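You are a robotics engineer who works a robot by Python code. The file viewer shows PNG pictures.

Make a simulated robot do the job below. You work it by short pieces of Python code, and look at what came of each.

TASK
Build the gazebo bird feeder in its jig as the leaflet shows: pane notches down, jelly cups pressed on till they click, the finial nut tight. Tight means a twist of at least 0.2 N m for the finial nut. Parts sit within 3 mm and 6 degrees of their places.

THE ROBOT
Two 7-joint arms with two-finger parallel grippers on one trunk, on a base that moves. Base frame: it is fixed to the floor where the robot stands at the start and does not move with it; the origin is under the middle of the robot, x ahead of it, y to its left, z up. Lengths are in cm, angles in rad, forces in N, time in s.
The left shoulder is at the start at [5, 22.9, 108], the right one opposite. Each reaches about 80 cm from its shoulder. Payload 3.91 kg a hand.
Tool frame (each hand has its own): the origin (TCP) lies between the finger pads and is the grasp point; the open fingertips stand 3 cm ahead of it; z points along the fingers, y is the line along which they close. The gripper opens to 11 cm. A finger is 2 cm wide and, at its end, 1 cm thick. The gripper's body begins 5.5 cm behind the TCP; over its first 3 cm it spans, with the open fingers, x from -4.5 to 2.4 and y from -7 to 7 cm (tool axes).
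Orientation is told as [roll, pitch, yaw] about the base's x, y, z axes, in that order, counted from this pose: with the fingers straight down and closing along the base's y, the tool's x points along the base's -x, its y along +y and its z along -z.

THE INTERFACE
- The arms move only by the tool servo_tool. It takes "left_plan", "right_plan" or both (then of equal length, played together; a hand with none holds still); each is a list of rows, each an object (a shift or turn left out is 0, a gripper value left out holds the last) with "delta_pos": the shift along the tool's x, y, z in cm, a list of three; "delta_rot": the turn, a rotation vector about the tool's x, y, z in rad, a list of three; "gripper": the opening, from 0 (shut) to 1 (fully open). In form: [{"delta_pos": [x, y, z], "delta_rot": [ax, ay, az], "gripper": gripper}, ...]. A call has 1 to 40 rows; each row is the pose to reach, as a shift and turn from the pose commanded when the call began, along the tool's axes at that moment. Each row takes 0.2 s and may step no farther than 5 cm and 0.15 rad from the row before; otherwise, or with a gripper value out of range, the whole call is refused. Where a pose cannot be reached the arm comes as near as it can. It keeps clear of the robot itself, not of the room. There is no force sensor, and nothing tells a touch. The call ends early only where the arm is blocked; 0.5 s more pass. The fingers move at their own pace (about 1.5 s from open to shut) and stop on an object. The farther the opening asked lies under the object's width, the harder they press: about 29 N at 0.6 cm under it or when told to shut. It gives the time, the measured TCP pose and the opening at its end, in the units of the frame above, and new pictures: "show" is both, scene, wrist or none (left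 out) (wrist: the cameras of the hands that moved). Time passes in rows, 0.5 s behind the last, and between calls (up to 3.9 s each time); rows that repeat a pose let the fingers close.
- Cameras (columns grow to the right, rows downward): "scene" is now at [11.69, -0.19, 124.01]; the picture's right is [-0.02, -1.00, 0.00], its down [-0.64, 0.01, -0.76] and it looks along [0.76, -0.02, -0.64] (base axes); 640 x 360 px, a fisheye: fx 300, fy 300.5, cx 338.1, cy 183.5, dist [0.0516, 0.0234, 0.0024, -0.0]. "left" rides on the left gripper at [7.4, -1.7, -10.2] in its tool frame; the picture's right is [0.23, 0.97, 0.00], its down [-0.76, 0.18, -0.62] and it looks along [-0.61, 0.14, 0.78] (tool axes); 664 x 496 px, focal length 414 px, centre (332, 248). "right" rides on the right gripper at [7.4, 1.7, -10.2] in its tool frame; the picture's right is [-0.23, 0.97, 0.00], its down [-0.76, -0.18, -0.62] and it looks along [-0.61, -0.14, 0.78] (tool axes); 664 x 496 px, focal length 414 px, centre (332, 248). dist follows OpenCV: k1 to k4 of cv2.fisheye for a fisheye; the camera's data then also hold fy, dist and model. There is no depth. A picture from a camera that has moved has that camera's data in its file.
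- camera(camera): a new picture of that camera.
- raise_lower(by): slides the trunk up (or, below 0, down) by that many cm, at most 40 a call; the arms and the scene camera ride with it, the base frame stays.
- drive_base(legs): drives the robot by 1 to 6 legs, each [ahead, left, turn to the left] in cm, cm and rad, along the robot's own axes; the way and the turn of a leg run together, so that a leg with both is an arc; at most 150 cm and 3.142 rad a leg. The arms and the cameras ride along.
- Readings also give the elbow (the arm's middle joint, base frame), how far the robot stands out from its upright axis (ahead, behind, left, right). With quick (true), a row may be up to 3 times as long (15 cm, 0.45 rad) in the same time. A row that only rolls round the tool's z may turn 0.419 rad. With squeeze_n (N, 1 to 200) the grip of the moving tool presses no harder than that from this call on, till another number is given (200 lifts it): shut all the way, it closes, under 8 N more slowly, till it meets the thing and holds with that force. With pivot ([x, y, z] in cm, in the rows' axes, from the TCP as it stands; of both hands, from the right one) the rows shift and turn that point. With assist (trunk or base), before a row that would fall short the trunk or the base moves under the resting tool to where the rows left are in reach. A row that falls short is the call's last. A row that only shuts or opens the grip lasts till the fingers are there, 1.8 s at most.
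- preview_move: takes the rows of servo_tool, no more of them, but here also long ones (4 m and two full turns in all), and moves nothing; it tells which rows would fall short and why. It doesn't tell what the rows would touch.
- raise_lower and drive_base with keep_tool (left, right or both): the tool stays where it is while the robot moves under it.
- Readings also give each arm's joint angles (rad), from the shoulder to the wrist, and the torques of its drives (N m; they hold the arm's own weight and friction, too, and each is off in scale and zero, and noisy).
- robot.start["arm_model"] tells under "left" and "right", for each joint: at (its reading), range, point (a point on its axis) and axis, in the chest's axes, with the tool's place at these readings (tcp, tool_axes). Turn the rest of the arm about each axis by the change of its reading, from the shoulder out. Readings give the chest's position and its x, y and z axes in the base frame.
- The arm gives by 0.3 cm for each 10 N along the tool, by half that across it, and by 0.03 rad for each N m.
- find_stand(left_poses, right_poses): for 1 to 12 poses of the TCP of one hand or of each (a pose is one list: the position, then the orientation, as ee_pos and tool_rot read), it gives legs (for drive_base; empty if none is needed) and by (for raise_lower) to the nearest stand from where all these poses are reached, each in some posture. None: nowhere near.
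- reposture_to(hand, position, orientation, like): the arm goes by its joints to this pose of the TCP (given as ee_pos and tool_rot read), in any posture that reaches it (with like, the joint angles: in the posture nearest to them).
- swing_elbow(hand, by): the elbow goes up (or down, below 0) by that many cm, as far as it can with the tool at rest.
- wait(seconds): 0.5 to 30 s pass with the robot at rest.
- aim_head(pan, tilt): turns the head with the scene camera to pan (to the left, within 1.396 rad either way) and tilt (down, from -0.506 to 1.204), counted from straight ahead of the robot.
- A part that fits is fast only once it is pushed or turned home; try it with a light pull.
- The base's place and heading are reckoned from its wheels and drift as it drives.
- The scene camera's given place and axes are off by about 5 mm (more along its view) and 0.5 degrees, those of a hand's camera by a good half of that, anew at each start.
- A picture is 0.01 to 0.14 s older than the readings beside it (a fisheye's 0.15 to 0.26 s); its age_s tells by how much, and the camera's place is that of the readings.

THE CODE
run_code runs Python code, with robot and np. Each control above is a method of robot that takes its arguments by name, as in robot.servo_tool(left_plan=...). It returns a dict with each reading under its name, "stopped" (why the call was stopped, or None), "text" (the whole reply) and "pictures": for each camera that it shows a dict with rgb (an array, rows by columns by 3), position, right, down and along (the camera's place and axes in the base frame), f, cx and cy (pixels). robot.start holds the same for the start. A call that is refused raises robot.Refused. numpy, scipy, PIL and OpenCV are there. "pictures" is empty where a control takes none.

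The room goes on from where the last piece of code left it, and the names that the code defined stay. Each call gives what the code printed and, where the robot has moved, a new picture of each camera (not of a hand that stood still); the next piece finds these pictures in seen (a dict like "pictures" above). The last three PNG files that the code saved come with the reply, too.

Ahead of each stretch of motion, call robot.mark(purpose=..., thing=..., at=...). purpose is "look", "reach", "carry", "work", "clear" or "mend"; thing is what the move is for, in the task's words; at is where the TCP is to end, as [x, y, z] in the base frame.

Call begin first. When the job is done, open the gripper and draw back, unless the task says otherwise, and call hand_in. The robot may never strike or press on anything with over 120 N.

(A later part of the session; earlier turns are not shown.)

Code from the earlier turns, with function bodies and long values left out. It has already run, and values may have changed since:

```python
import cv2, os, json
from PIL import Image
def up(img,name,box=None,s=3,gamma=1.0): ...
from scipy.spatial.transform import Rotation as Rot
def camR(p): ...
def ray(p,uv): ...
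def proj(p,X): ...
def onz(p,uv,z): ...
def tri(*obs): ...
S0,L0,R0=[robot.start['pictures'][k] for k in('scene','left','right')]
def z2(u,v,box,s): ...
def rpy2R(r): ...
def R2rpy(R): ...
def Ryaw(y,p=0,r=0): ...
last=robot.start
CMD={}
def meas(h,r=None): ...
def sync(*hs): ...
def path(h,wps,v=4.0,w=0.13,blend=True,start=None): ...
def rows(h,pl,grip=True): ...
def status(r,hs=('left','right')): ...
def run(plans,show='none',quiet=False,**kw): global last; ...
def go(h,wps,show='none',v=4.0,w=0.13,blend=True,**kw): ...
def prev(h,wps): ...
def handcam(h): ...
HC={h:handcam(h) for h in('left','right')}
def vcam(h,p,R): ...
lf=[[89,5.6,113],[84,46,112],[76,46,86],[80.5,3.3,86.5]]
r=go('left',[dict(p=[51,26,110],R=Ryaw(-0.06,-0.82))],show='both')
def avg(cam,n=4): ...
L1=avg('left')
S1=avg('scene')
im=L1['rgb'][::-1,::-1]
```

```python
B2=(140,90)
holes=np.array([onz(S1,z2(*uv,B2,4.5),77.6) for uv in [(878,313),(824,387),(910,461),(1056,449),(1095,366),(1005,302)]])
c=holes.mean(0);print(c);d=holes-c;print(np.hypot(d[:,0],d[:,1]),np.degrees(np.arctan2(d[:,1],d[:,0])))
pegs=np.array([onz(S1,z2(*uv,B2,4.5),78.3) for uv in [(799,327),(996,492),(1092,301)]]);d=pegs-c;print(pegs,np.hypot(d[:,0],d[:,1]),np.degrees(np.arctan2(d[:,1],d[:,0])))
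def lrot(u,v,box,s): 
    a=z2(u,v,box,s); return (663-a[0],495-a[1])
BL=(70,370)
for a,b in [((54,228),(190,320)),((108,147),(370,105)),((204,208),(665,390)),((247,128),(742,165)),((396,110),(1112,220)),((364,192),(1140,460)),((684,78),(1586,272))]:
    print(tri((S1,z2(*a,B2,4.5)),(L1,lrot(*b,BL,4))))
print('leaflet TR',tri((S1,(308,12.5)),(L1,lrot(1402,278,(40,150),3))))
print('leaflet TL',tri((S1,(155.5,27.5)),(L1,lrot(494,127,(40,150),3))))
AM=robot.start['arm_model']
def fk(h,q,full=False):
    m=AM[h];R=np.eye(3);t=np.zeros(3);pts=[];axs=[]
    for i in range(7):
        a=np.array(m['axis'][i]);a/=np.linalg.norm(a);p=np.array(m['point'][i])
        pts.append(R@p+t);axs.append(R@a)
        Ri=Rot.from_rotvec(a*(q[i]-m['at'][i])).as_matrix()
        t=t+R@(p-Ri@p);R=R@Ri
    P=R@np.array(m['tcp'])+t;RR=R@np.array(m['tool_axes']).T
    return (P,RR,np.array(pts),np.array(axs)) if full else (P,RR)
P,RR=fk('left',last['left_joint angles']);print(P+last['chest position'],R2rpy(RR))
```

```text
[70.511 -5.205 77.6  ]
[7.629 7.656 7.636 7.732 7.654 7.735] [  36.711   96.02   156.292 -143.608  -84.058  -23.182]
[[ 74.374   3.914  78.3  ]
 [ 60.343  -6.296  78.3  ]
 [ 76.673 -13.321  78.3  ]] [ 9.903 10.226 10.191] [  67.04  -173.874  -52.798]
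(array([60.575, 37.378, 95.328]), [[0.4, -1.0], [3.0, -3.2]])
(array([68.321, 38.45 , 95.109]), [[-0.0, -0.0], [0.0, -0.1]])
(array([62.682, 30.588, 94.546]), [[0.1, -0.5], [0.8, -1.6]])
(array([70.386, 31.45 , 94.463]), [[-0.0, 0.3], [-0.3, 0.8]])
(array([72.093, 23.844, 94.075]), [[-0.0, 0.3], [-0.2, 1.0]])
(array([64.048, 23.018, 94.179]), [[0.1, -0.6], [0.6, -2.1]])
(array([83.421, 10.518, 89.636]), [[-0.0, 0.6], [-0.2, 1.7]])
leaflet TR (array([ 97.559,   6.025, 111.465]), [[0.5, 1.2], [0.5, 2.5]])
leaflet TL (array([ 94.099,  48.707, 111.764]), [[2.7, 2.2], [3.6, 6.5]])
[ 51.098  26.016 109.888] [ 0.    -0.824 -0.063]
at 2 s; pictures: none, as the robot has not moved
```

```python
TY=np.radians(6.3); TC=np.array([70.55,-5.2,0])
def Rz(a): return Rot.from_euler('z',a).as_matrix()
def T2B(p): return TC+Rz(TY)@np.array(p,float)
def B2T(p): return Rz(-TY)@(np.array(p,float)-TC)
RNG=np.array(AM['left']['range'])
def ik(h,P,R,q0,it=60,null=0.05):
    q=np.array(q0,float);mid=RNG.mean(1);half=(RNG[:,1]-RNG[:,0])/2
    for k in range(it):
        p,r,pts,ax=fk(h,q,True)
        e=np.r_[(P-p)/30,Rot.from_matrix(R@r.T).as_rotvec()]
        J=np.r_[np.cross(ax,p-pts).T/30,ax.T]
        Ji=J.T@np.linalg.inv(J@J.T+1e-3*np.eye(6))
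        g=-((q-mid)/half)**5*(null if k<it-8 else 0)*4
        dq=Ji@e+(np.eye(7)-np.linalg.pinv(J)@J)@g
        q=np.clip(q+dq*min(1,0.4/max(abs(dq).max(),1e-9)),RNG[:,0],RNG[:,1])
    p,r=fk(h,q)
    return q,np.linalg.norm(P-p)+30*np.linalg.norm(Rot.from_matrix(R@r.T).as_rotvec())
rad=np.radians
def pol(r,a,z): return [r*np.cos(rad(a)),r*np.sin(rad(a)),z]
keys=[('left',[-4,44,93],90,0),('left',[4,28,100],90,0)]+[('left',pol(7.65,a,93),y,0) for a,y in[(150,-30),(90,270),(30,210),(-30,150),(-90,90),(-150,30)]]
keys+=[('right',[0,-24,93],-180,30),('right',[0,-47,93],-180,30)]+[('right',pol(6.6,a,z),y,30) for a,y in[(0,-90),(180,-90),(-60,-150),(120,-150),(60,-210),(-120,-210)] for z in (95,111)]
keys+=[('right',[-7,-25.5,84],0,-45),('right',[0,0,115],20,-45),('right',[0,0,85],20,-45),('right',[21,-37,83],0,-40),('right',[20,-7,79],-90,30),('left',[-10,43,78],0,0),('left',[0,0,110],0,0),('left',[0,0,110],200,0)]
for ub,zc in [(-42,116),(-37,116)]:
    print('stand',ub,zc)
    for h,p,y,pt in keys:
        q=np.array(robot.start[h+'_joint angles']);p0,r0=fk(h,q)
        P=np.array(p)-[ub,0,zc]
        for f in np.linspace(0,1,7)[1:]:
            q,e=ik(h,p0+(P-p0)*f,Ryaw(rad(y)*f,rad(pt)*f),q,it=14 if f<1 else 30)
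        print(h,np.round(p,1),y,pt,'err %.2f'%e,'marg %.2f'%np.minimum(q-RNG[:,0],RNG[:,1]-q).min(),q.round(2),'elbow',(fk(h,q,True)[2][3]+[ub,0,zc]).round())
for pic,r in[(L0,robot.start),(L1,last)]:
    p,R=meas('left',r);print(R.T@(pic['position']-p))
p,R=CMD['left'];print(R.T@(L1['position']-p),camR(L1)@R)
```

```text
stand -42 116
left [-4 44 93] 90 0 err 0.00 marg 0.55 [ 1.42  1.48 -1.54  1.87 -1.62  1.46 -1.18] elbow [-32.  54. 115.]
left [  4  28 100] 90 0 err 0.00 marg 0.45 [ 1.77  0.99 -1.73  1.78 -1.47  1.55 -0.79] elbow [-19.  48. 119.]
left [-6.6  3.8 93. ] -30 0 err 0.00 marg 0.50 [ 1.66  0.4  -1.79  2.01 -1.58  1.37 -2.07] elbow [ -8.  33. 118.]
left [ 0.   7.6 93. ] 270 0 err 0.00 marg 0.10 [ 1.71  0.48 -1.86  1.84 -1.51  1.32  2.9 ] elbow [ -9.  35. 119.]
left [ 6.6  3.8 93. ] 210 0 err 0.00 marg 0.63 [ 1.64  0.3  -1.79  1.48 -1.49  1.38  1.69] elbow [ -7.  30. 118.]
left [ 6.6 -3.8 93. ] 150 0 err 0.00 marg 0.47 [ 1.61  0.07 -1.77  1.28 -1.47  1.4   0.68] elbow [ -6.  23. 117.]
left [ 0.  -7.6 93. ] 90 0 err 0.00 marg 0.41 [ 1.63  0.01 -1.77  1.46 -1.48  1.38 -0.14] elbow [ -6.  21. 118.]
left [-6.6 -3.8 93. ] 30 0 err 0.00 marg 0.55 [ 1.67  0.15 -1.79  1.82 -1.53  1.35 -0.96] elbow [ -6.  26. 119.]
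right [  0 -24  93] -180 30 err 0.00 marg 0.20 [-0.9   2.29  0.51  2.31 -2.25  0.85  1.67] elbow [-19. -46. 128.]
right [  0 -47  93] -180 30 err 0.00 marg 0.55 [-0.19  2.01 -0.38  1.97 -1.66  0.4   0.54] elbow [-33. -51. 128.]
right [ 6.6  0.  95. ] -90 30 err 16.51 marg 0.00 [-1.15  2.57  0.98  1.63 -0.86  0.67 -0.76] elbow [-12. -38. 126.]
right [  6.6   0.  111. ] -90 30 err 10.54 marg 0.00 [-1.07  2.57  1.23  1.54 -0.8   1.04 -0.66] elbow [-13. -38. 128.]
right [-6.6  0.  95. ] -90 30 err 6.57 marg 0.00 [-1.15  2.57  1.    2.12 -1.4   0.56 -0.11] elbow [-12. -38. 126.]
right [ -6.6   0.  111. ] -90 30 err 1.97 marg 0.00 [-0.84  2.57  1.16  2.05 -0.83  0.82 -0.36] elbow [-16. -38. 133.]
right [ 3.3 -5.7 95. ] -150 30 err 5.50 marg 0.00 [-1.15  2.57  0.99  2.07 -2.01  0.82  1.25] elbow [-12. -38. 126.]
right [  3.3  -5.7 111. ] -150 30 err 1.37 marg 0.00 [-0.84  2.57  1.13  2.   -1.42  0.96  0.89] elbow [-16. -38. 133.]
right [-3.3  5.7 95. ] -150 30 err 27.75 marg 0.00 [-1.15  2.57  1.18  2.17 -2.1   1.08  1.63] elbow [-12. -38. 126.]
right [ -3.3   5.7 111. ] -150 30 err 19.76 marg 0.00 [-1.    2.57  1.43  2.05 -1.58  1.17  1.31] elbow [-14. -38. 130.]
right [ 3.3  5.7 95. ] -210 30 err 43.88 marg 0.00 [-1.15  2.57  1.22  1.87 -1.8   1.49  2.44] elbow [-12. -38. 126.]
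right [  3.3   5.7 111. ] -210 30 err 38.23 marg 0.00 [-1.1   2.57  1.44  1.75 -1.55  1.68  2.19] elbow [-13. -38. 128.]
right [-3.3 -5.7 95. ] -210 30 err 22.40 marg 0.00 [-1.15  2.57  1.16  2.17 -1.87  1.51  2.47] elbow [-12. -38. 126.]
right [ -3.3  -5.7 111. ] -210 30 err 15.03 marg 0.00 [-0.95  2.57  1.39  2.07 -1.47  1.63  2.19] elbow [-15. -38. 131.]
right [ -7.  -25.5  84. ] 0 -45 err 16.03 marg 0.00 [-1.15  2.49  0.18  2.47 -2.86  1.27 -0.61] elbow [-13. -41. 124.]
right [  0   0 115] 20 -45 err 9.21 marg 0.00 [-0.87  2.57  1.35  2.15 -1.79  1.15 -1.65] elbow [-16. -38. 133.]
right [ 0  0 85] 20 -45 err 35.64 marg 0.00 [-1.15  2.57  0.82  2.23 -2.82  1.22 -0.94] elbow [-12. -39. 126.]
right [ 21 -37  83] 0 -40 err 17.29 marg 0.00 [-1.15  2.49  0.42  1.34 -2.4   0.18 -1.48] elbow [-13. -41. 125.]
right [20 -7 79] -90 30 err 41.08 marg 0.00 [-1.15  2.57  0.64  1.14 -0.16  0.65 -1.62] elbow [-12. -39. 125.]
left [-10  43  78] 0 0 err 0.00 marg 0.37 [ 0.96  1.48 -1.58  1.9  -1.85  1.02 -2.63] elbow [-33.  54. 113.]
left [  0   0 110] 0 0 err 0.00 marg 0.47 [ 2.02  0.25 -1.71  1.6  -1.14  1.54 -1.83] elbow [ -9.  29. 129.]
left [  0   0 110] 200 0 err 0.00 marg 0.52 [ 2.08  0.24 -1.78  1.6  -1.08  1.49  1.64] elbow [-10.  28. 131.]
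stand -37 116
left [-4 44 93] 90 0 err 0.00 marg 0.47 [ 1.34  1.64 -1.49  2.04 -1.62  1.43 -1.16] elbow [-32.  54. 116.]
left [  4  28 100] 90 0 err 0.00 marg 0.44 [ 1.77  1.11 -1.71  1.99 -1.47  1.57 -0.69] elbow [-17.  50. 119.]
left [-6.6  3.8 93. ] -30 0 err 0.00 marg 0.34 [ 1.67  0.39 -1.81  2.17 -1.6   1.35 -1.89] elbow [ -3.  33. 119.]
left [ 0.   7.6 93. ] 270 0 err 1.84 marg 0.00 [ 1.72  0.51 -1.87  2.03 -1.55  1.32  3.  ] elbow [ -4.  36. 120.]
left [ 6.6  3.8 93. ] 210 0 err 0.00 marg 0.65 [ 1.66  0.35 -1.81  1.7  -1.51  1.36  1.85] elbow [ -2.  32. 118.]
left [ 6.6 -3.8 93. ] 150 0 err 0.00 marg 0.52 [ 1.64  0.12 -1.79  1.51 -1.48  1.37  0.85] elbow [ -1.  25. 118.]
left [ 0.  -7.6 93. ] 90 0 err 0.00 marg 0.43 [ 1.66  0.03 -1.79  1.65 -1.5   1.35  0.03] elbow [ -1.  22. 118.]
left [-6.6 -3.8 93. ] 30 0 err 0.00 marg 0.53 [ 1.69  0.13 -1.8   1.97 -1.54  1.33 -0.79] elbow [ -1.  25. 119.]
right [  0 -24  93] -180 30 err 0.00 marg 0.03 [-0.86  2.2   0.46  2.49 -2.37  0.95  1.75] elbow [-16. -47. 127.]
right [  0 -47  93] -180 30 err 0.00 marg 0.18 [-0.33  2.38 -0.62  2.11 -1.08 -0.08  0.14] elbow [-23. -45. 136.]
right [ 6.6  0.  95. ] -90 30 err 11.54 marg 0.00 [-1.15  2.57  0.99  1.82 -1.04  0.61 -0.54] elbow [ -7. -38. 126.]
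right [  6.6   0.  111. ] -90 30 err 6.14 marg 0.00 [-0.99  2.57  1.19  1.75 -0.81  0.96 -0.55] elbow [ -9. -38. 130.]
right [-6.6  0.  95. ] -90 30 err 5.81 marg 0.00 [-1.15  2.57  1.02  2.29 -1.65  0.57  0.19] elbow [ -7. -38. 126.]
right [ -6.6   0.  111. ] -90 30 err 0.86 marg 0.00 [-0.75  2.57  1.17  2.21 -0.84  0.75 -0.22] elbow [-13. -38. 135.]
right [ 3.3 -5.7 95. ] -150 30 err 3.85 marg 0.00 [-1.15  2.57  0.99  2.24 -2.11  0.9   1.42] elbow [ -7. -38. 126.]
right [  3.3  -5.7 111. ] -150 30 err 0.03 marg 0.00 [-0.74  2.57  1.11  2.17 -1.43  0.94  1.03] elbow [-13. -38. 135.]
right [-3.3  5.7 95. ] -150 30 err 29.43 marg 0.00 [-1.15  2.57  1.21  2.31 -2.15  1.19  1.81] elbow [ -7. -38. 126.]
right [ -3.3   5.7 111. ] -150 30 err 20.06 marg 0.00 [-0.92  2.57  1.46  2.18 -1.55  1.17  1.46] elbow [-10. -38. 132.]
right [ 3.3  5.7 95. ] -210 30 err 43.39 marg 0.00 [-1.15  2.57  1.24  2.   -1.79  1.55  2.58] elbow [ -7. -38. 126.]
right [  3.3   5.7 111. ] -210 30 err 36.70 marg 0.00 [-1.04  2.57  1.45  1.87 -1.47  1.67  2.32] elbow [ -9. -38. 130.]
right [-3.3 -5.7 95. ] -210 30 err 23.71 marg 0.00 [-1.15  2.57  1.19  2.32 -1.85  1.57  2.65] elbow [ -7. -38. 126.]
right [ -3.3  -5.7 111. ] -210 30 err 14.99 marg 0.00 [-0.87  2.57  1.41  2.2  -1.37  1.61  2.33] elbow [-11. -38. 133.]
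right [ -7.  -25.5  84. ] 0 -45 err 29.81 marg 0.00 [-1.15  2.57  0.03  2.51 -2.86  1.55 -0.31] elbow [ -7. -40. 125.]
right [  0   0 115] 20 -45 err 9.46 marg 0.00 [-0.79  2.57  1.39  2.28 -1.75  1.19 -1.51] elbow [-12. -38. 135.]
right [ 0  0 85] 20 -45 err 39.17 marg 0.00 [-1.15  2.57  0.81  2.38 -2.86  1.43 -0.84] elbow [ -7. -39. 126.]
right [ 21 -37  83] 0 -40 err 11.75 marg 0.00 [-1.15  2.36  0.43  1.55 -2.67  0.3  -1.31] elbow [-11. -44. 124.]
right [20 -7 79] -90 30 err 37.25 marg 0.00 [-1.15  2.57  0.65  1.27 -0.23  0.55 -1.55] elbow [ -7. -39. 125.]
left [-10  43  78] 0 0 err 0.00 marg 0.42 [ 0.84  1.6  -1.55  2.04 -1.92  0.94 -2.59] elbow [-31.  54. 115.]
left [  0   0 110] 0 0 err 0.00 marg 0.50 [ 2.06  0.28 -1.68  1.78 -1.11  1.51 -1.68] elbow [ -5.  30. 130.]
left [  0   0 110] 200 0 err 0.00 marg 0.57 [ 2.13  0.27 -1.76  1.78 -1.05  1.44  1.77] elbow [ -6.  29. 132.]
[  7.254  -1.706 -10.323]
[  7.372  -1.691 -10.226]
[  7.391  -1.718 -10.09 ] [[ 0.226  0.974  0.002]
 [-0.761  0.178 -0.624]
 [-0.608  0.14   0.781]]
at 2 s; pictures: none, as the robot has not moved
```

```python
Mi=np.diag([1,-1,1.])
p0,r0=fk('left',robot.start['left_joint angles'])
import itertools
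for s in itertools.product([1,-1],repeat=3):
    q=np.array(robot.start['left_joint angles'])*[1,1,s[0],1,s[1],1,s[2]]
    p,r=fk('right',q)
    if np.linalg.norm(p-Mi@p0)<2: print(s,p,R2rpy(r))
qR0=np.array(robot.start['left_joint angles'])
def test(keys,ub,zc,vb=0):
    print('stand',ub,zc)
    for h,p,y,pt in keys:
        q=qR0.copy();p0,r0=fk(h,q)
        P=np.array(p)-[ub,vb,zc]
        for f in np.linspace(0,1,7)[1:]:
            q,e=ik(h,p0+(P-p0)*f,Ryaw(rad(y)*f,rad(pt)*f),q,it=14 if f<1 else 30)
        print(h,np.round(p,1),y,pt,'err %.2f'%e,'marg %.2f'%np.minimum(q-RNG[:,0],RNG[:,1]-q).min(),q.round(2),'elbow',(fk(h,q,True)[2][3]+[ub,vb,zc]).round())
test([k for k in keys if k[0]=='right'],-44,114)
```

```text
(1, 1, 1) [41.174 -6.488 -4.454] [-0.    -0.001 -0.001]
(1, 1, -1) [41.167 -6.498 -4.454] [-0.     0.001  2.726]
stand -44 114
right [  0 -24  93] -180 30 err 0.00 marg 0.26 [ 1.44  1.13 -1.6   2.25 -2.19  1.29  1.22] elbow [-24. -50. 112.]
right [  0 -47  93] -180 30 err 0.00 marg 0.60 [ 1.31  1.62 -1.47  1.92 -1.8   0.93  0.38] elbow [-38. -54. 114.]
right [ 6.6  0.  95. ] -90 30 err 0.00 marg 0.85 [ 1.52  0.44 -1.58  1.49 -1.33  1.09 -0.6 ] elbow [-10. -34. 112.]
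right [  6.6   0.  111. ] -90 30 err 0.00 marg 0.72 [ 1.86  0.41 -1.57  1.39 -1.05  1.29 -0.59] elbow [-11. -33. 122.]
right [-6.6  0.  95. ] -90 30 err 0.00 marg 0.47 [ 1.53  0.61 -1.61  2.05 -1.55  1.01 -0.15] elbow [-12. -39. 113.]
right [ -6.6   0.  111. ] -90 30 err 0.00 marg 0.56 [ 1.92  0.59 -1.52  1.95 -1.11  1.17 -0.19] elbow [-14. -38. 123.]
right [ 3.3 -5.7 95. ] -150 30 err 0.00 marg 0.51 [ 1.6   0.62 -1.69  2.   -2.02  1.14  0.97] elbow [-13. -39. 115.]
right [  3.3  -5.7 111. ] -150 30 err 0.00 marg 0.61 [ 1.99  0.6  -1.63  1.9  -1.56  1.26  0.83] elbow [-15. -39. 125.]
right [-3.3  5.7 95. ] -150 30 err 0.00 marg 0.52 [ 1.71  0.24 -1.78  1.99 -2.05  1.21  1.37] elbow [ -9. -28. 118.]
right [ -3.3   5.7 111. ] -150 30 err 0.00 marg 0.62 [ 2.1   0.26 -1.64  1.9  -1.55  1.25  1.17] elbow [-13. -29. 129.]
right [ 3.3  5.7 95. ] -210 30 err 0.00 marg 0.31 [ 1.78 -0.09 -1.88  1.48 -1.79  1.53  2.11] elbow [ -9. -18. 120.]
right [  3.3   5.7 111. ] -210 30 err 0.00 marg 0.31 [ 2.17 -0.09 -1.83  1.38 -1.42  1.58  1.9 ] elbow [-13. -18. 131.]
right [-3.3 -5.7 95. ] -210 30 err 0.00 marg 0.45 [ 1.85  0.26 -1.92  2.04 -1.85  1.55  2.31] elbow [-10. -29. 122.]
right [ -3.3  -5.7 111. ] -210 30 err 0.00 marg 0.44 [ 2.29  0.3  -1.83  1.95 -1.4   1.56  2.06] elbow [-16. -30. 133.]
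right [ -7.  -25.5  84. ] 0 -45 err 10.02 marg 0.00 [ 0.8   1.28 -1.52  2.44 -2.86  1.16 -1.61] elbow [-31. -52. 107.]
right [  0   0 115] 20 -45 err 0.00 marg 0.47 [ 2.11  0.45 -1.61  2.05 -1.81  1.3  -1.79] elbow [-14. -35. 129.]
right [ 0  0 85] 20 -45 err 0.00 marg 0.11 [ 1.42  0.38 -1.96  2.03 -2.75  1.21 -1.46] elbow [-10. -33. 109.]
right [ 21 -37  83] 0 -40 err 0.00 marg 0.53 [ 1.36  0.86 -1.78  1.21 -2.02  0.56 -2.47] elbow [-18. -45. 109.]
right [20 -7 79] -90 30 err 1.54 marg 0.00 [ 1.26 -0.09 -1.41  0.03 -1.21  1.25 -1.62] elbow [-10. -18. 105.]
at 2 s; pictures: none, as the robot has not moved
```

```python
robot.mark(purpose='reach',thing='jelly cups',at=[74.6,21.4,116])
r=robot.raise_lower(by=6);print(r['stopped'])
r=robot.drive_base(legs=[[26.2,-11.5,0.11]]);print(r['stopped'])
r=robot.aim_head(pan=0,tilt=0.95);last=r;sync();print(r['text'])
S2=avg('scene');L2=avg('left');R2=avg('right')
up(S2['rgb'],'a.png',(0,30,640,330),3,0.75)
```

```text
None
None
time: 6.8
left_ee_pos: [74.03, 21.98, 115.88]
left_tool_rot: [0.0, -0.823, 0.053]
left_finger_gap: 10.99
left_joint angles: [1.848, 1.091, -1.386, 2.028, -1.899, 1.375, -2.246]
left_joint torques: [6.7, -3.35, 7.47, -1.98, -0.66, -0.42, 0.29]
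left_elbow: [41.12, 41.92, 119.04]
right_ee_pos: [66.78, -35.44, 109.52]
right_tool_rot: [0.0, 0.001, 0.115]
right_finger_gap: 11.0
right_joint angles: [-0.295, 2.224, 0.476, 2.012, -0.962, 1.401, -2.499]
right_joint torques: [8.58, 4.71, 3.38, -3.34, 0.04, 0.08, -0.04]
right_elbow: [44.25, -54.63, 132.18]
trunk travel left (down, up): [-36.0, 14.3]
robot x, y, heading: [26.65, -9.92, 0.116]
stands out: [54.3, 29.5, 56.0, 54.4]
chest position: [26.28, -9.46, 113.98]
chest axes: [[0.9935, 0.1141, 0.0], [-0.1141, 0.9935, 0.0], [0.0, 0.0, 1.0]]
head pan, tilt: [-0.002, 0.949]
noise 0.6006772060238827
noise 2.028590478507016
noise 2.060602266234808
at 7 s; pictures: scene, right, left, a.png
```

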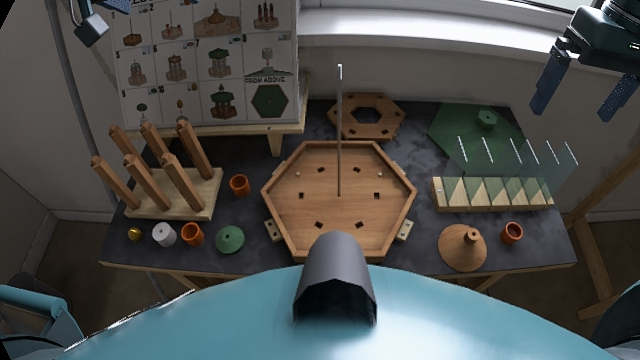

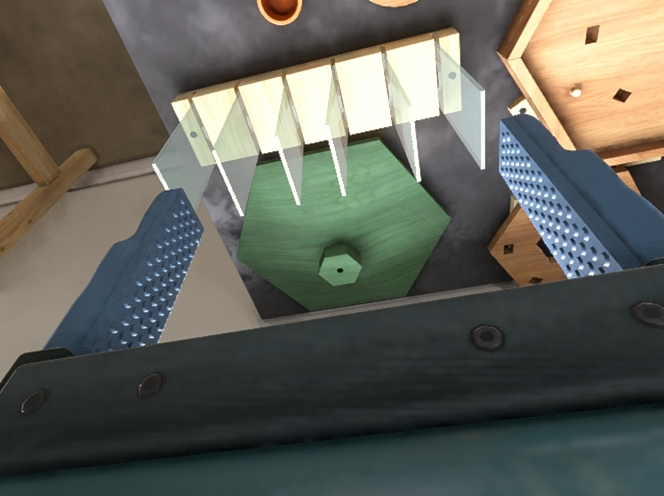

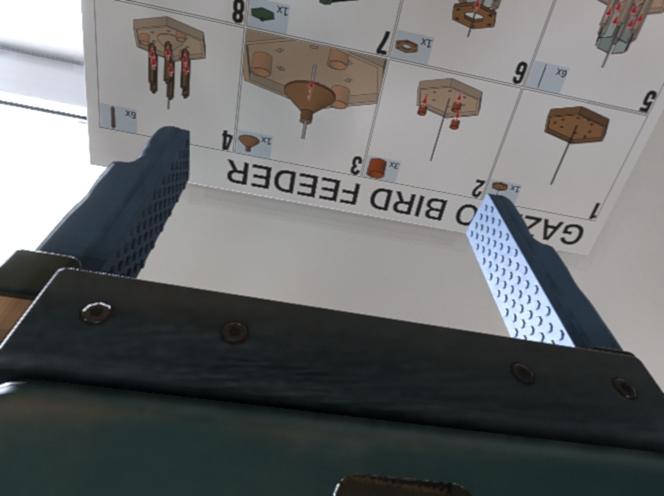

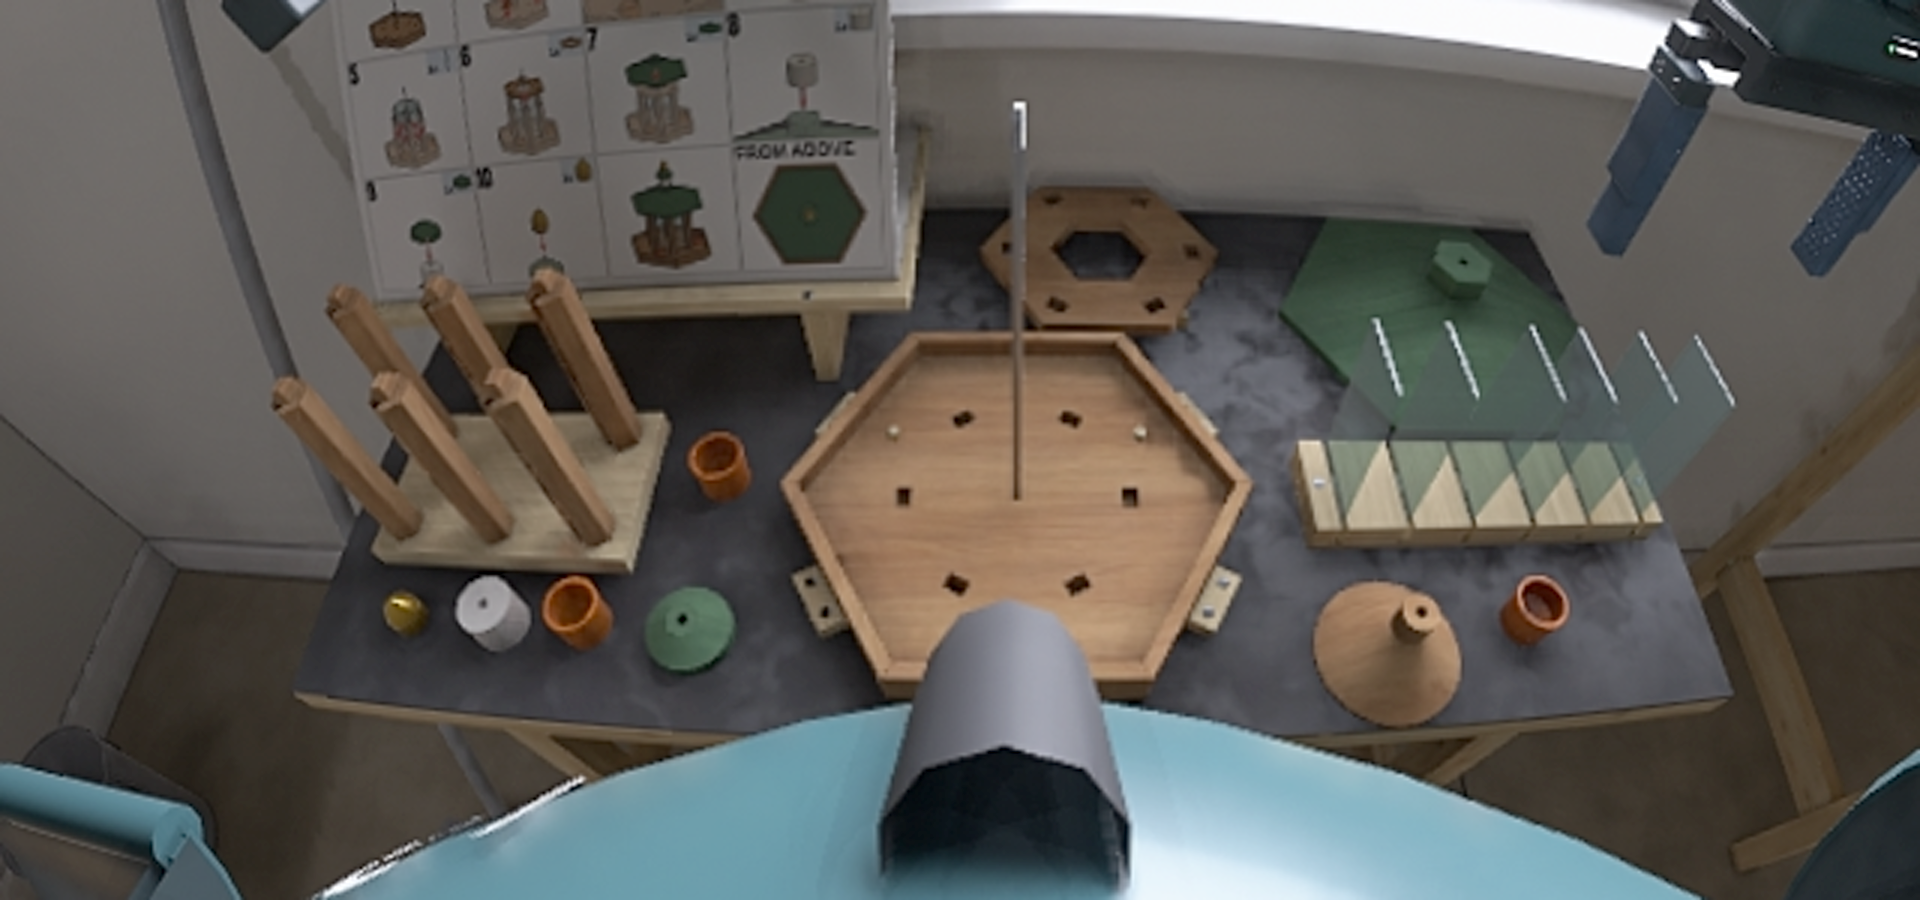

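```python
up(L2['rgb'][::-1,::-1],'l.png',(30,280,590,496),3.3,0.9)
up(R2['rgb'],'r.png',(130,0,664,330),3.5,1.0)
up(S2['rgb'],'a.png',(80,105,290,270),8,0.7)
```

```text
at 7 s; pictures: l.png, r.png, a.png
```

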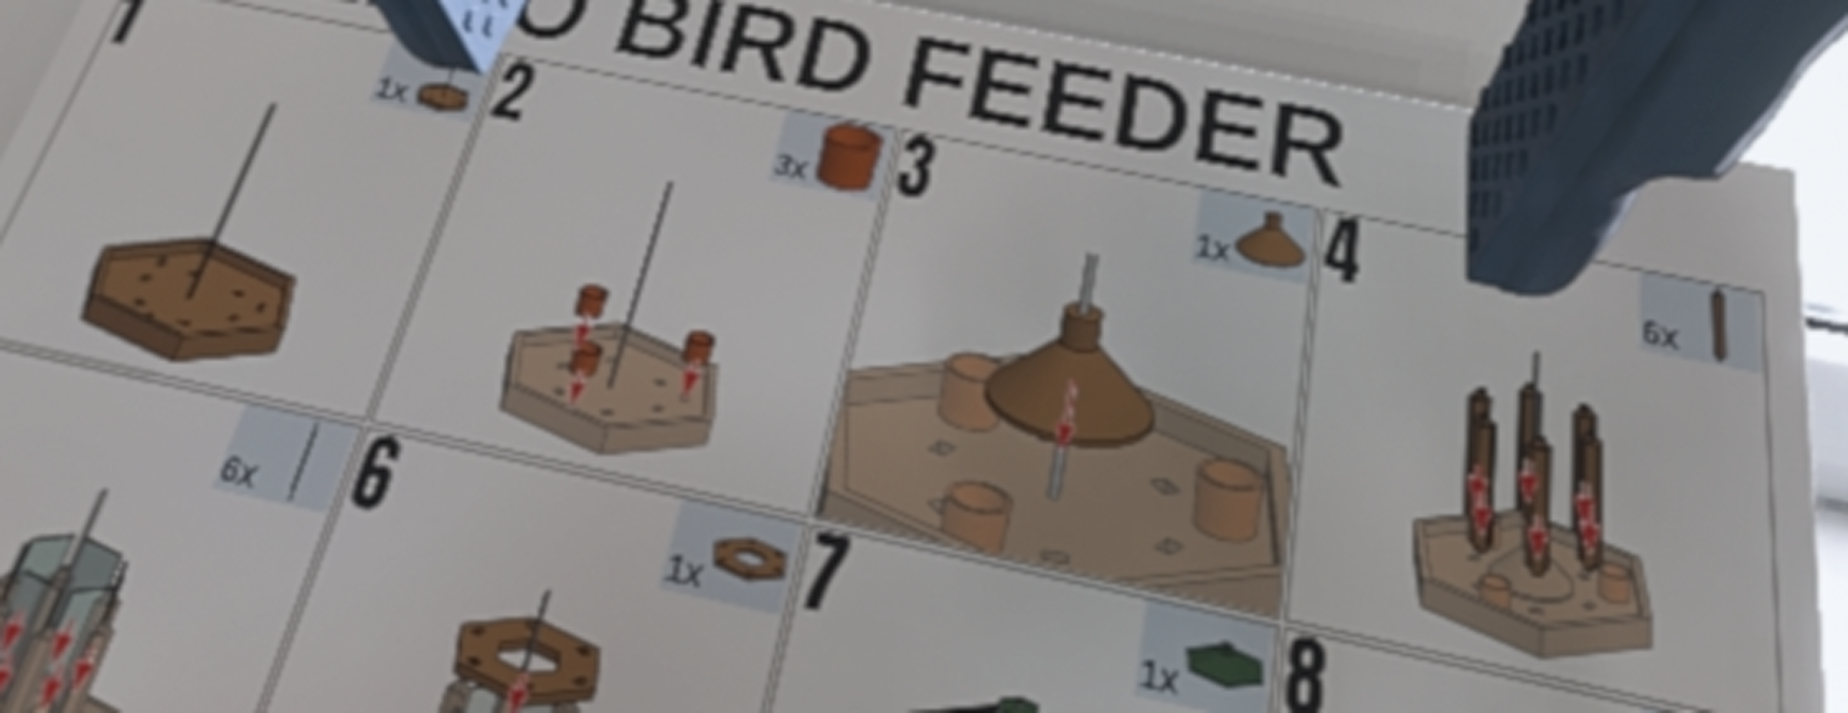

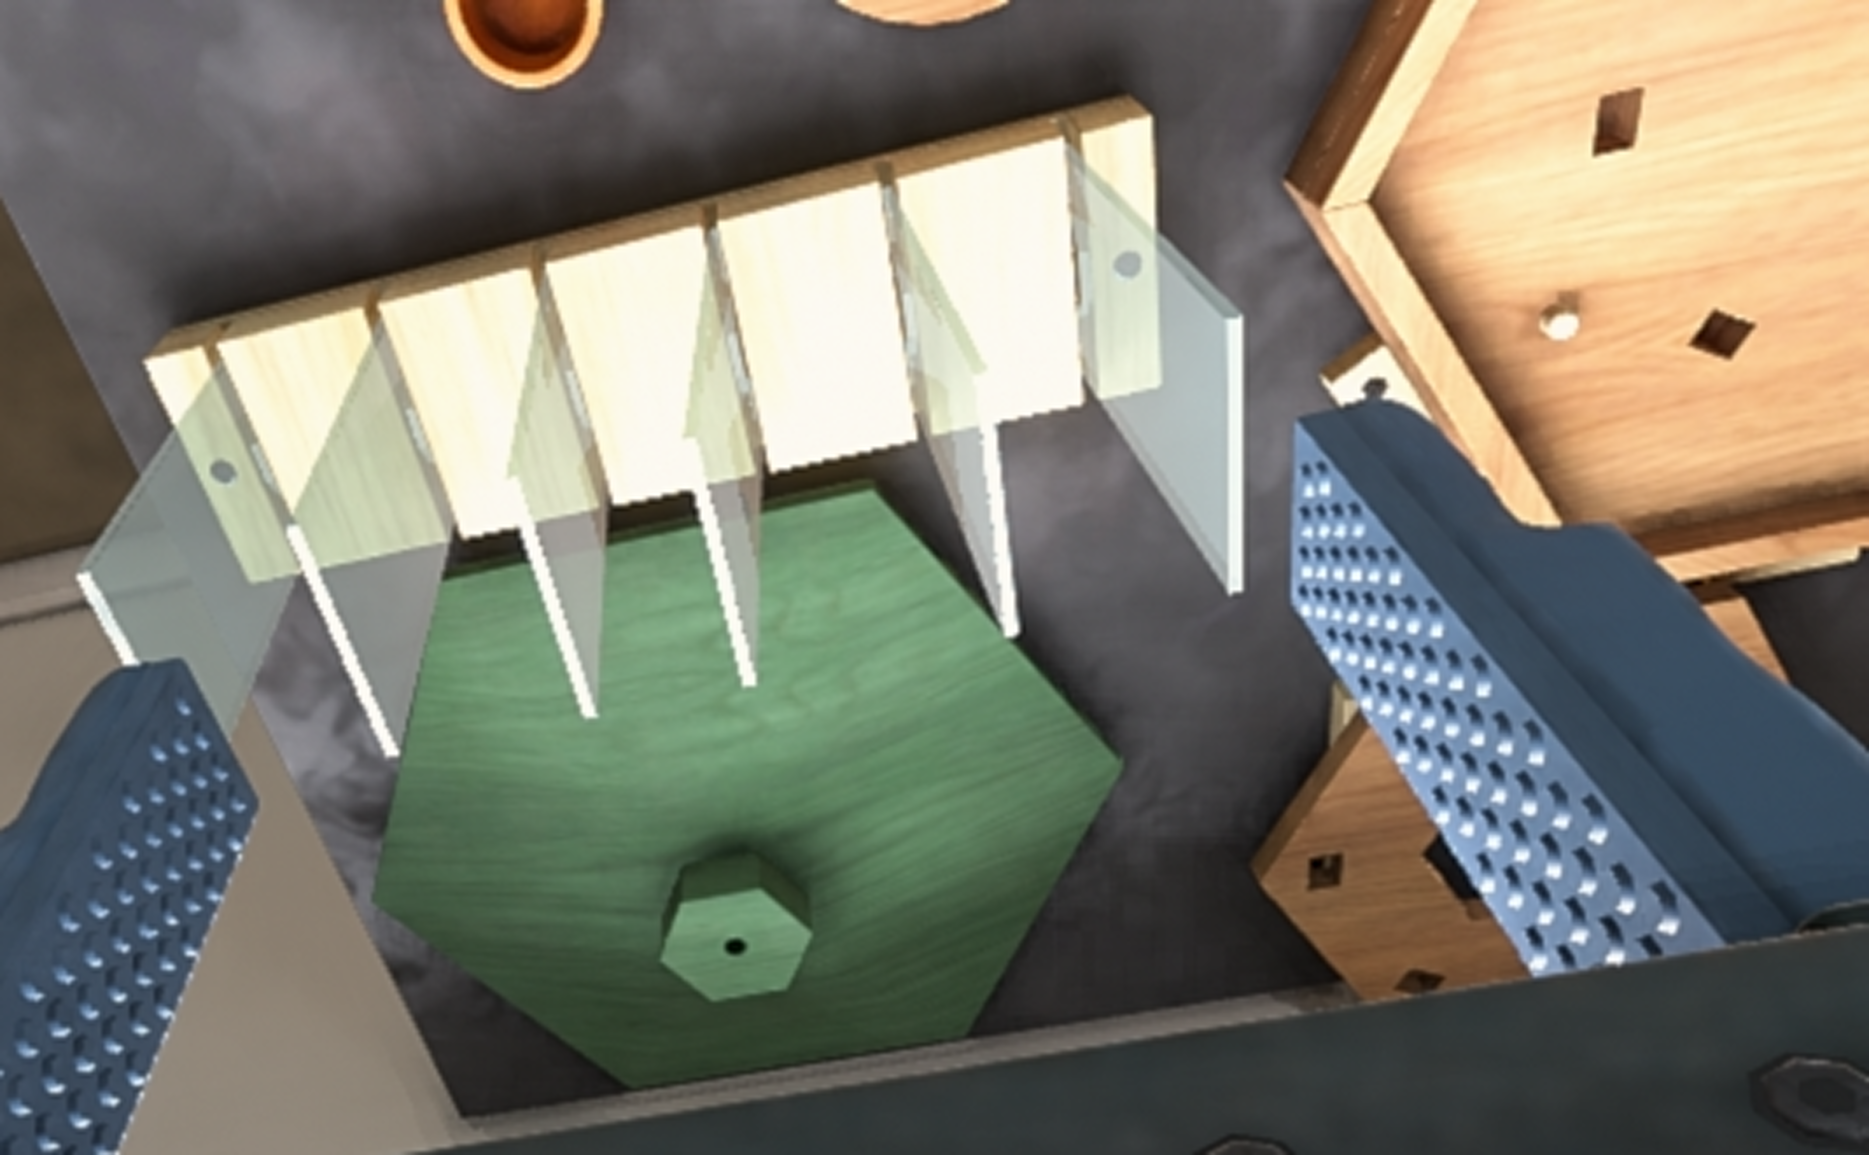

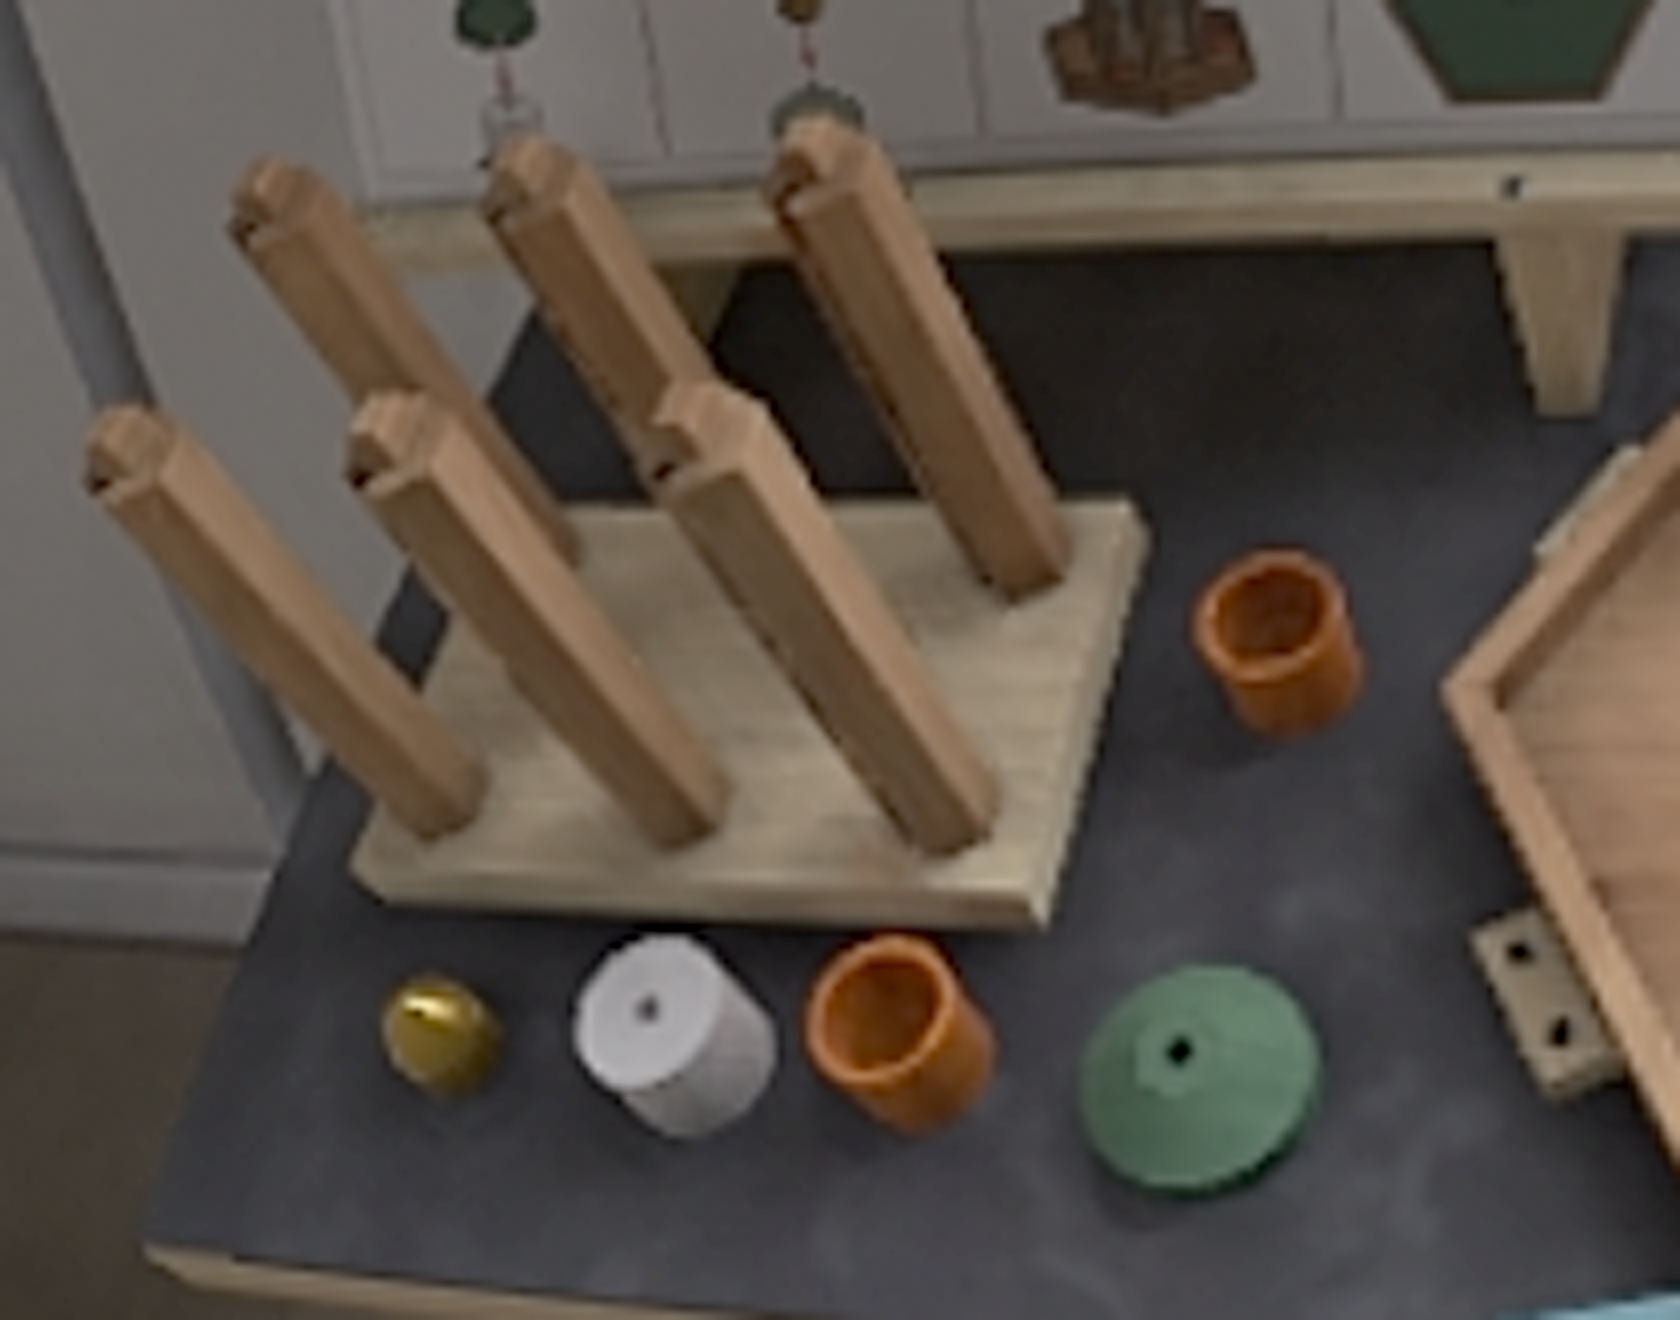

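```python
def boxE(x0,x1,y0,y1,z0,z1):
    c=np.array([[x,y,z] for x in(x0,x1) for y in(y0,y1) for z in(z0,z1)],float)
    return [c[[i,j]] for i in range(8) for j in range(i+1,8) if bin(i^j).count('1')==1]
def circ(c,r,n=36,R=np.eye(3),a0=0,a1=2*np.pi):
    a=np.linspace(a0,a1,n+1); return np.array(c)+np.c_[r*np.cos(a),r*np.sin(a),0*a]@R.T
def over(p,name,curves=(),box=None,s=3,gamma=1.0,pts=(),grid=0,col=(0,255,0)):
    img=p['rgb'];H,W=img.shape[:2];box=box or (0,0,W,H)
    x0,y0,x1,y1=[int(b) for b in box];x0=max(x0,0);y0=max(y0,0);x1=min(x1,W);y1=min(y1,H)
    im=cv2.resize(img[y0:y1,x0:x1],None,fx=s,fy=s,interpolation=cv2.INTER_CUBIC)
    im=np.ascontiguousarray((255*(im/255.)**gamma).astype(np.uint8))
    tf=lambda uv:((np.array(uv).reshape(-1,2)-[x0,y0]+.5)*s-.5)
    for c in curves:
        c=np.array(c,float)
        if len(c)==2: c=np.linspace(c[0],c[1],10)
        if p.get('model')!='fisheye' and ((c-p['position'])@p['along']<1).any(): continue
        cv2.polylines(im,[np.round(np.clip(tf(proj(p,c)),-1e5,1e5)*16).astype(np.int32)],False,col,1,cv2.LINE_AA,4)
    for q in pts:
        uv=tf(proj(p,q) if len(q)==3 else q)[0]; cv2.circle(im,tuple(np.round(uv*16).astype(int).tolist()),24,(255,0,255) if len(q)==3 else (255,0,0),-1,cv2.LINE_AA,4)
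    if grid:
        for x in range(-(-x0//grid)*grid,x1,grid):
            X=int(tf((x,0))[0,0]);cv2.line(im,(X,0),(X,8),(255,255,0),1);cv2.putText(im,str(x),(X-12,20),0,0.4,(255,255,0),1)
        for y in range(-(-y0//grid)*grid,y1,grid):
            Y=int(tf((0,y))[0,1]);cv2.line(im,(0,Y),(8,Y),(255,255,0),1);cv2.putText(im,str(y),(10,Y+4),0,0.4,(255,255,0),1)
    Image.fromarray(im).save(name); print(name,'box',(x0,y0),'s',s)
def handE(h,gap=11):
    s=-1 if h=='left' else 1
    E=boxE(-4.5,2.4,-7,7,-8.5,-5.5)+boxE(-1,1,gap/2,gap/2+1,-5.5,3)+boxE(-1,1,-gap/2-1,-gap/2,-5.5,3)
    E+=[circ([0,0,z],4.2) for z in(-12,-15,-19)]+boxE(5.4,9.4,s*1.7-2,s*1.7+2,-13.5,-9.5)
    return E
def tf(E,p,R): return [np.array(e)@R.T+p for e in E]
over(S0,'a.png',tf(handE('left'),*meas('left',robot.start)),(170,0,380,200),5,0.6)
over(S1,'l.png',tf(handE('left'),np.array([51,26,110]),Ryaw(-0.06,-0.82)),(0,0,230,150),6,0.5)
over(S0,'r.png',tf(handE('right'),*meas('right',robot.start)),(490,0,640,210),5,0.5)
```

```text
a.png box (170, 0) s 5
l.png box (0, 0) s 6
r.png box (490, 0) s 5
at 7 s; pictures: a.png, l.png, r.png
```

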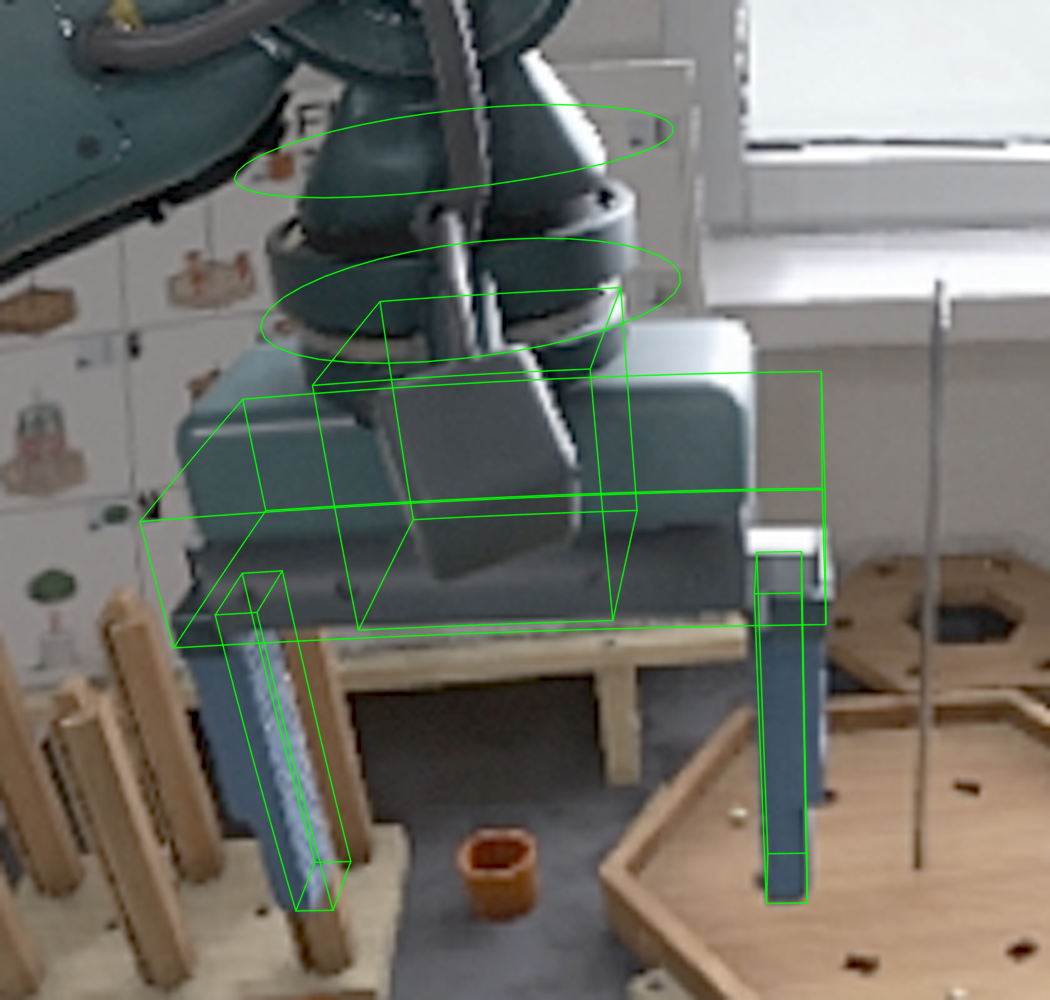

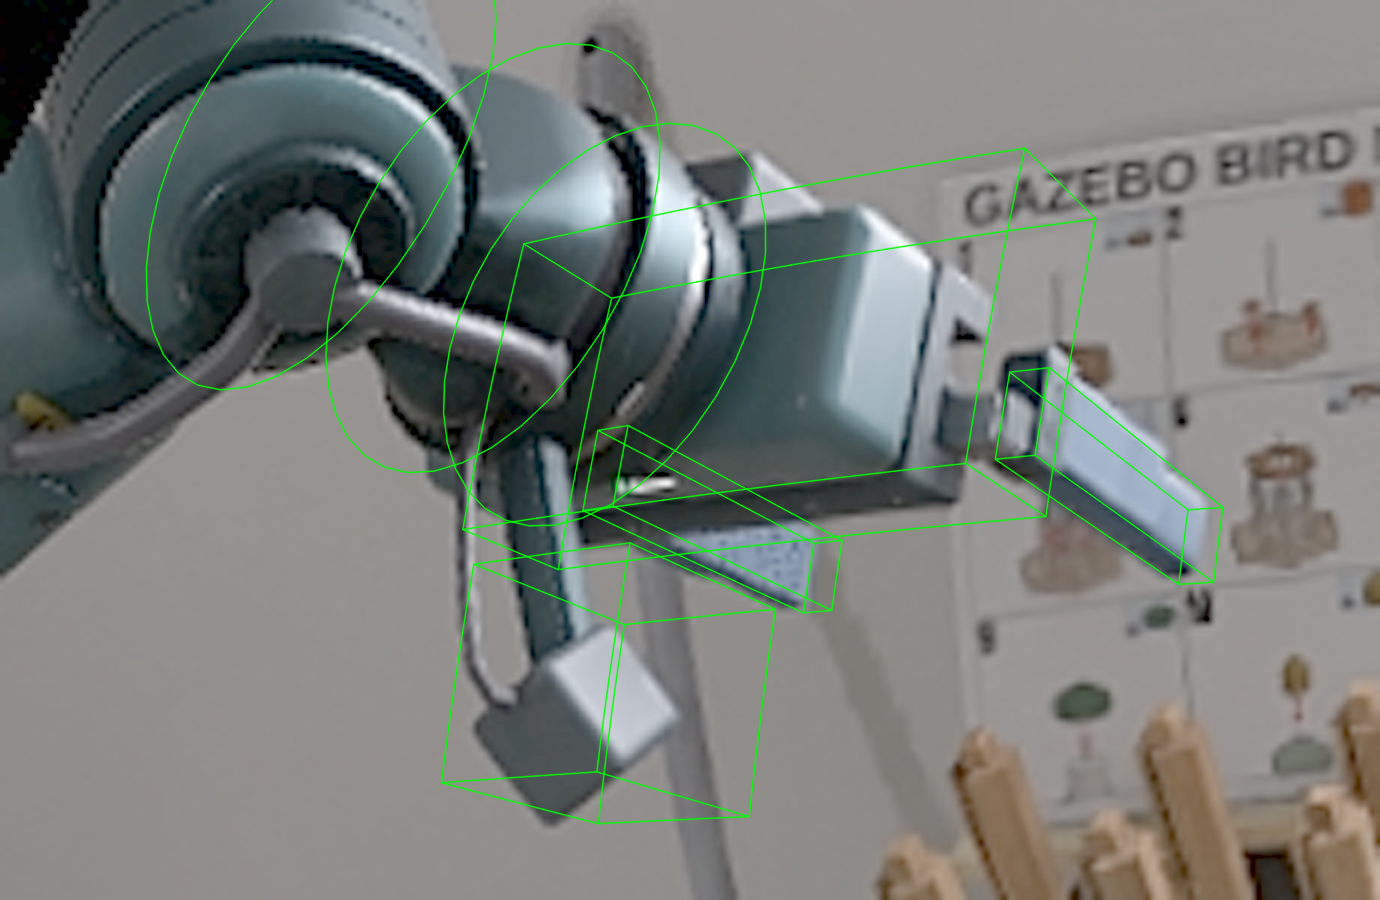

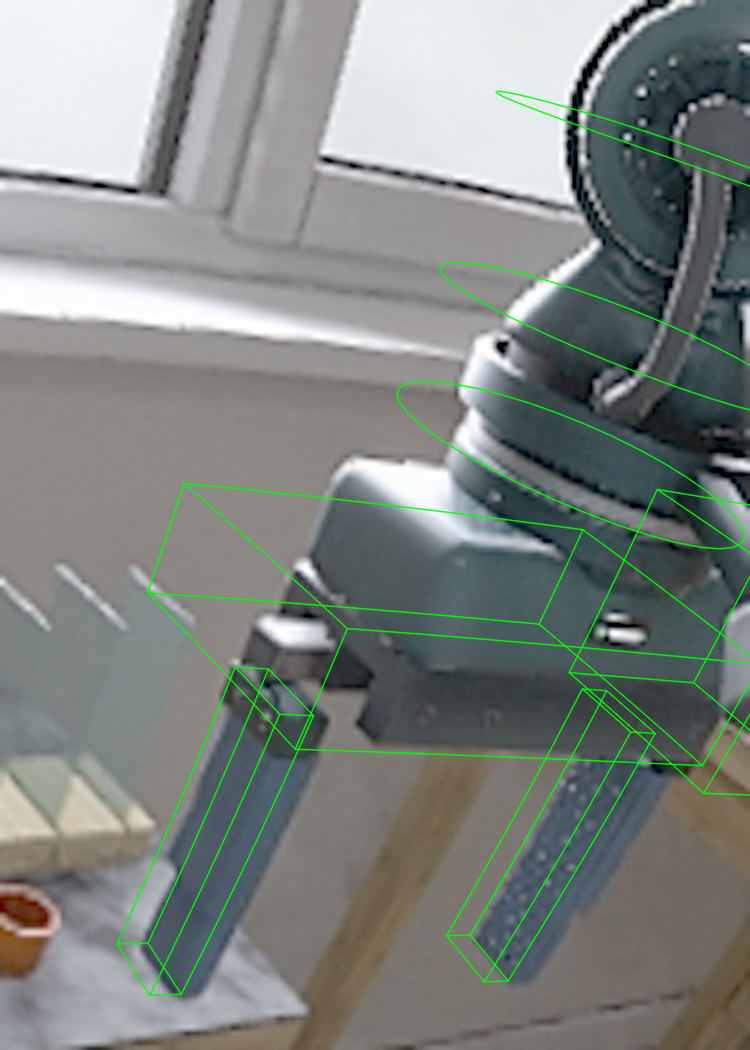

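```python
def toolcam(h): return vcam(h,np.zeros(3),np.eye(3))
HC['left']=(np.array([7.38,-1.69,-10.2]),HC['left'][1]);HC['right']=(np.array([7.38,1.69,-10.2]),HC['right'][1])
print(onz(toolcam('left'),[(62,268),(635,352)],-5.5),onz(toolcam('right'),[(20,363),(663,263)],-5.5))
for h,P in(('left',L2),('right',R2)):
    c=toolcam(h);c['rgb']=P['rgb']
    over(c,h[0]+'.png',boxE(-1,1,5.5,6.5,-5.5,3)+boxE(-1,1,-6.5,-5.5,-5.5,3),(0,90,664,400),2.9,0.7,grid=20)
```

```text
[[ 2.423 -4.734 -5.5  ]
 [ 2.619  5.051 -5.5  ]] [[ 2.391 -5.395 -5.5  ]
 [ 2.334  5.616 -5.5  ]]
l.png box (0, 90) s 2.9
r.png box (0, 90) s 2.9
at 7 s; pictures: l.png, r.png
```

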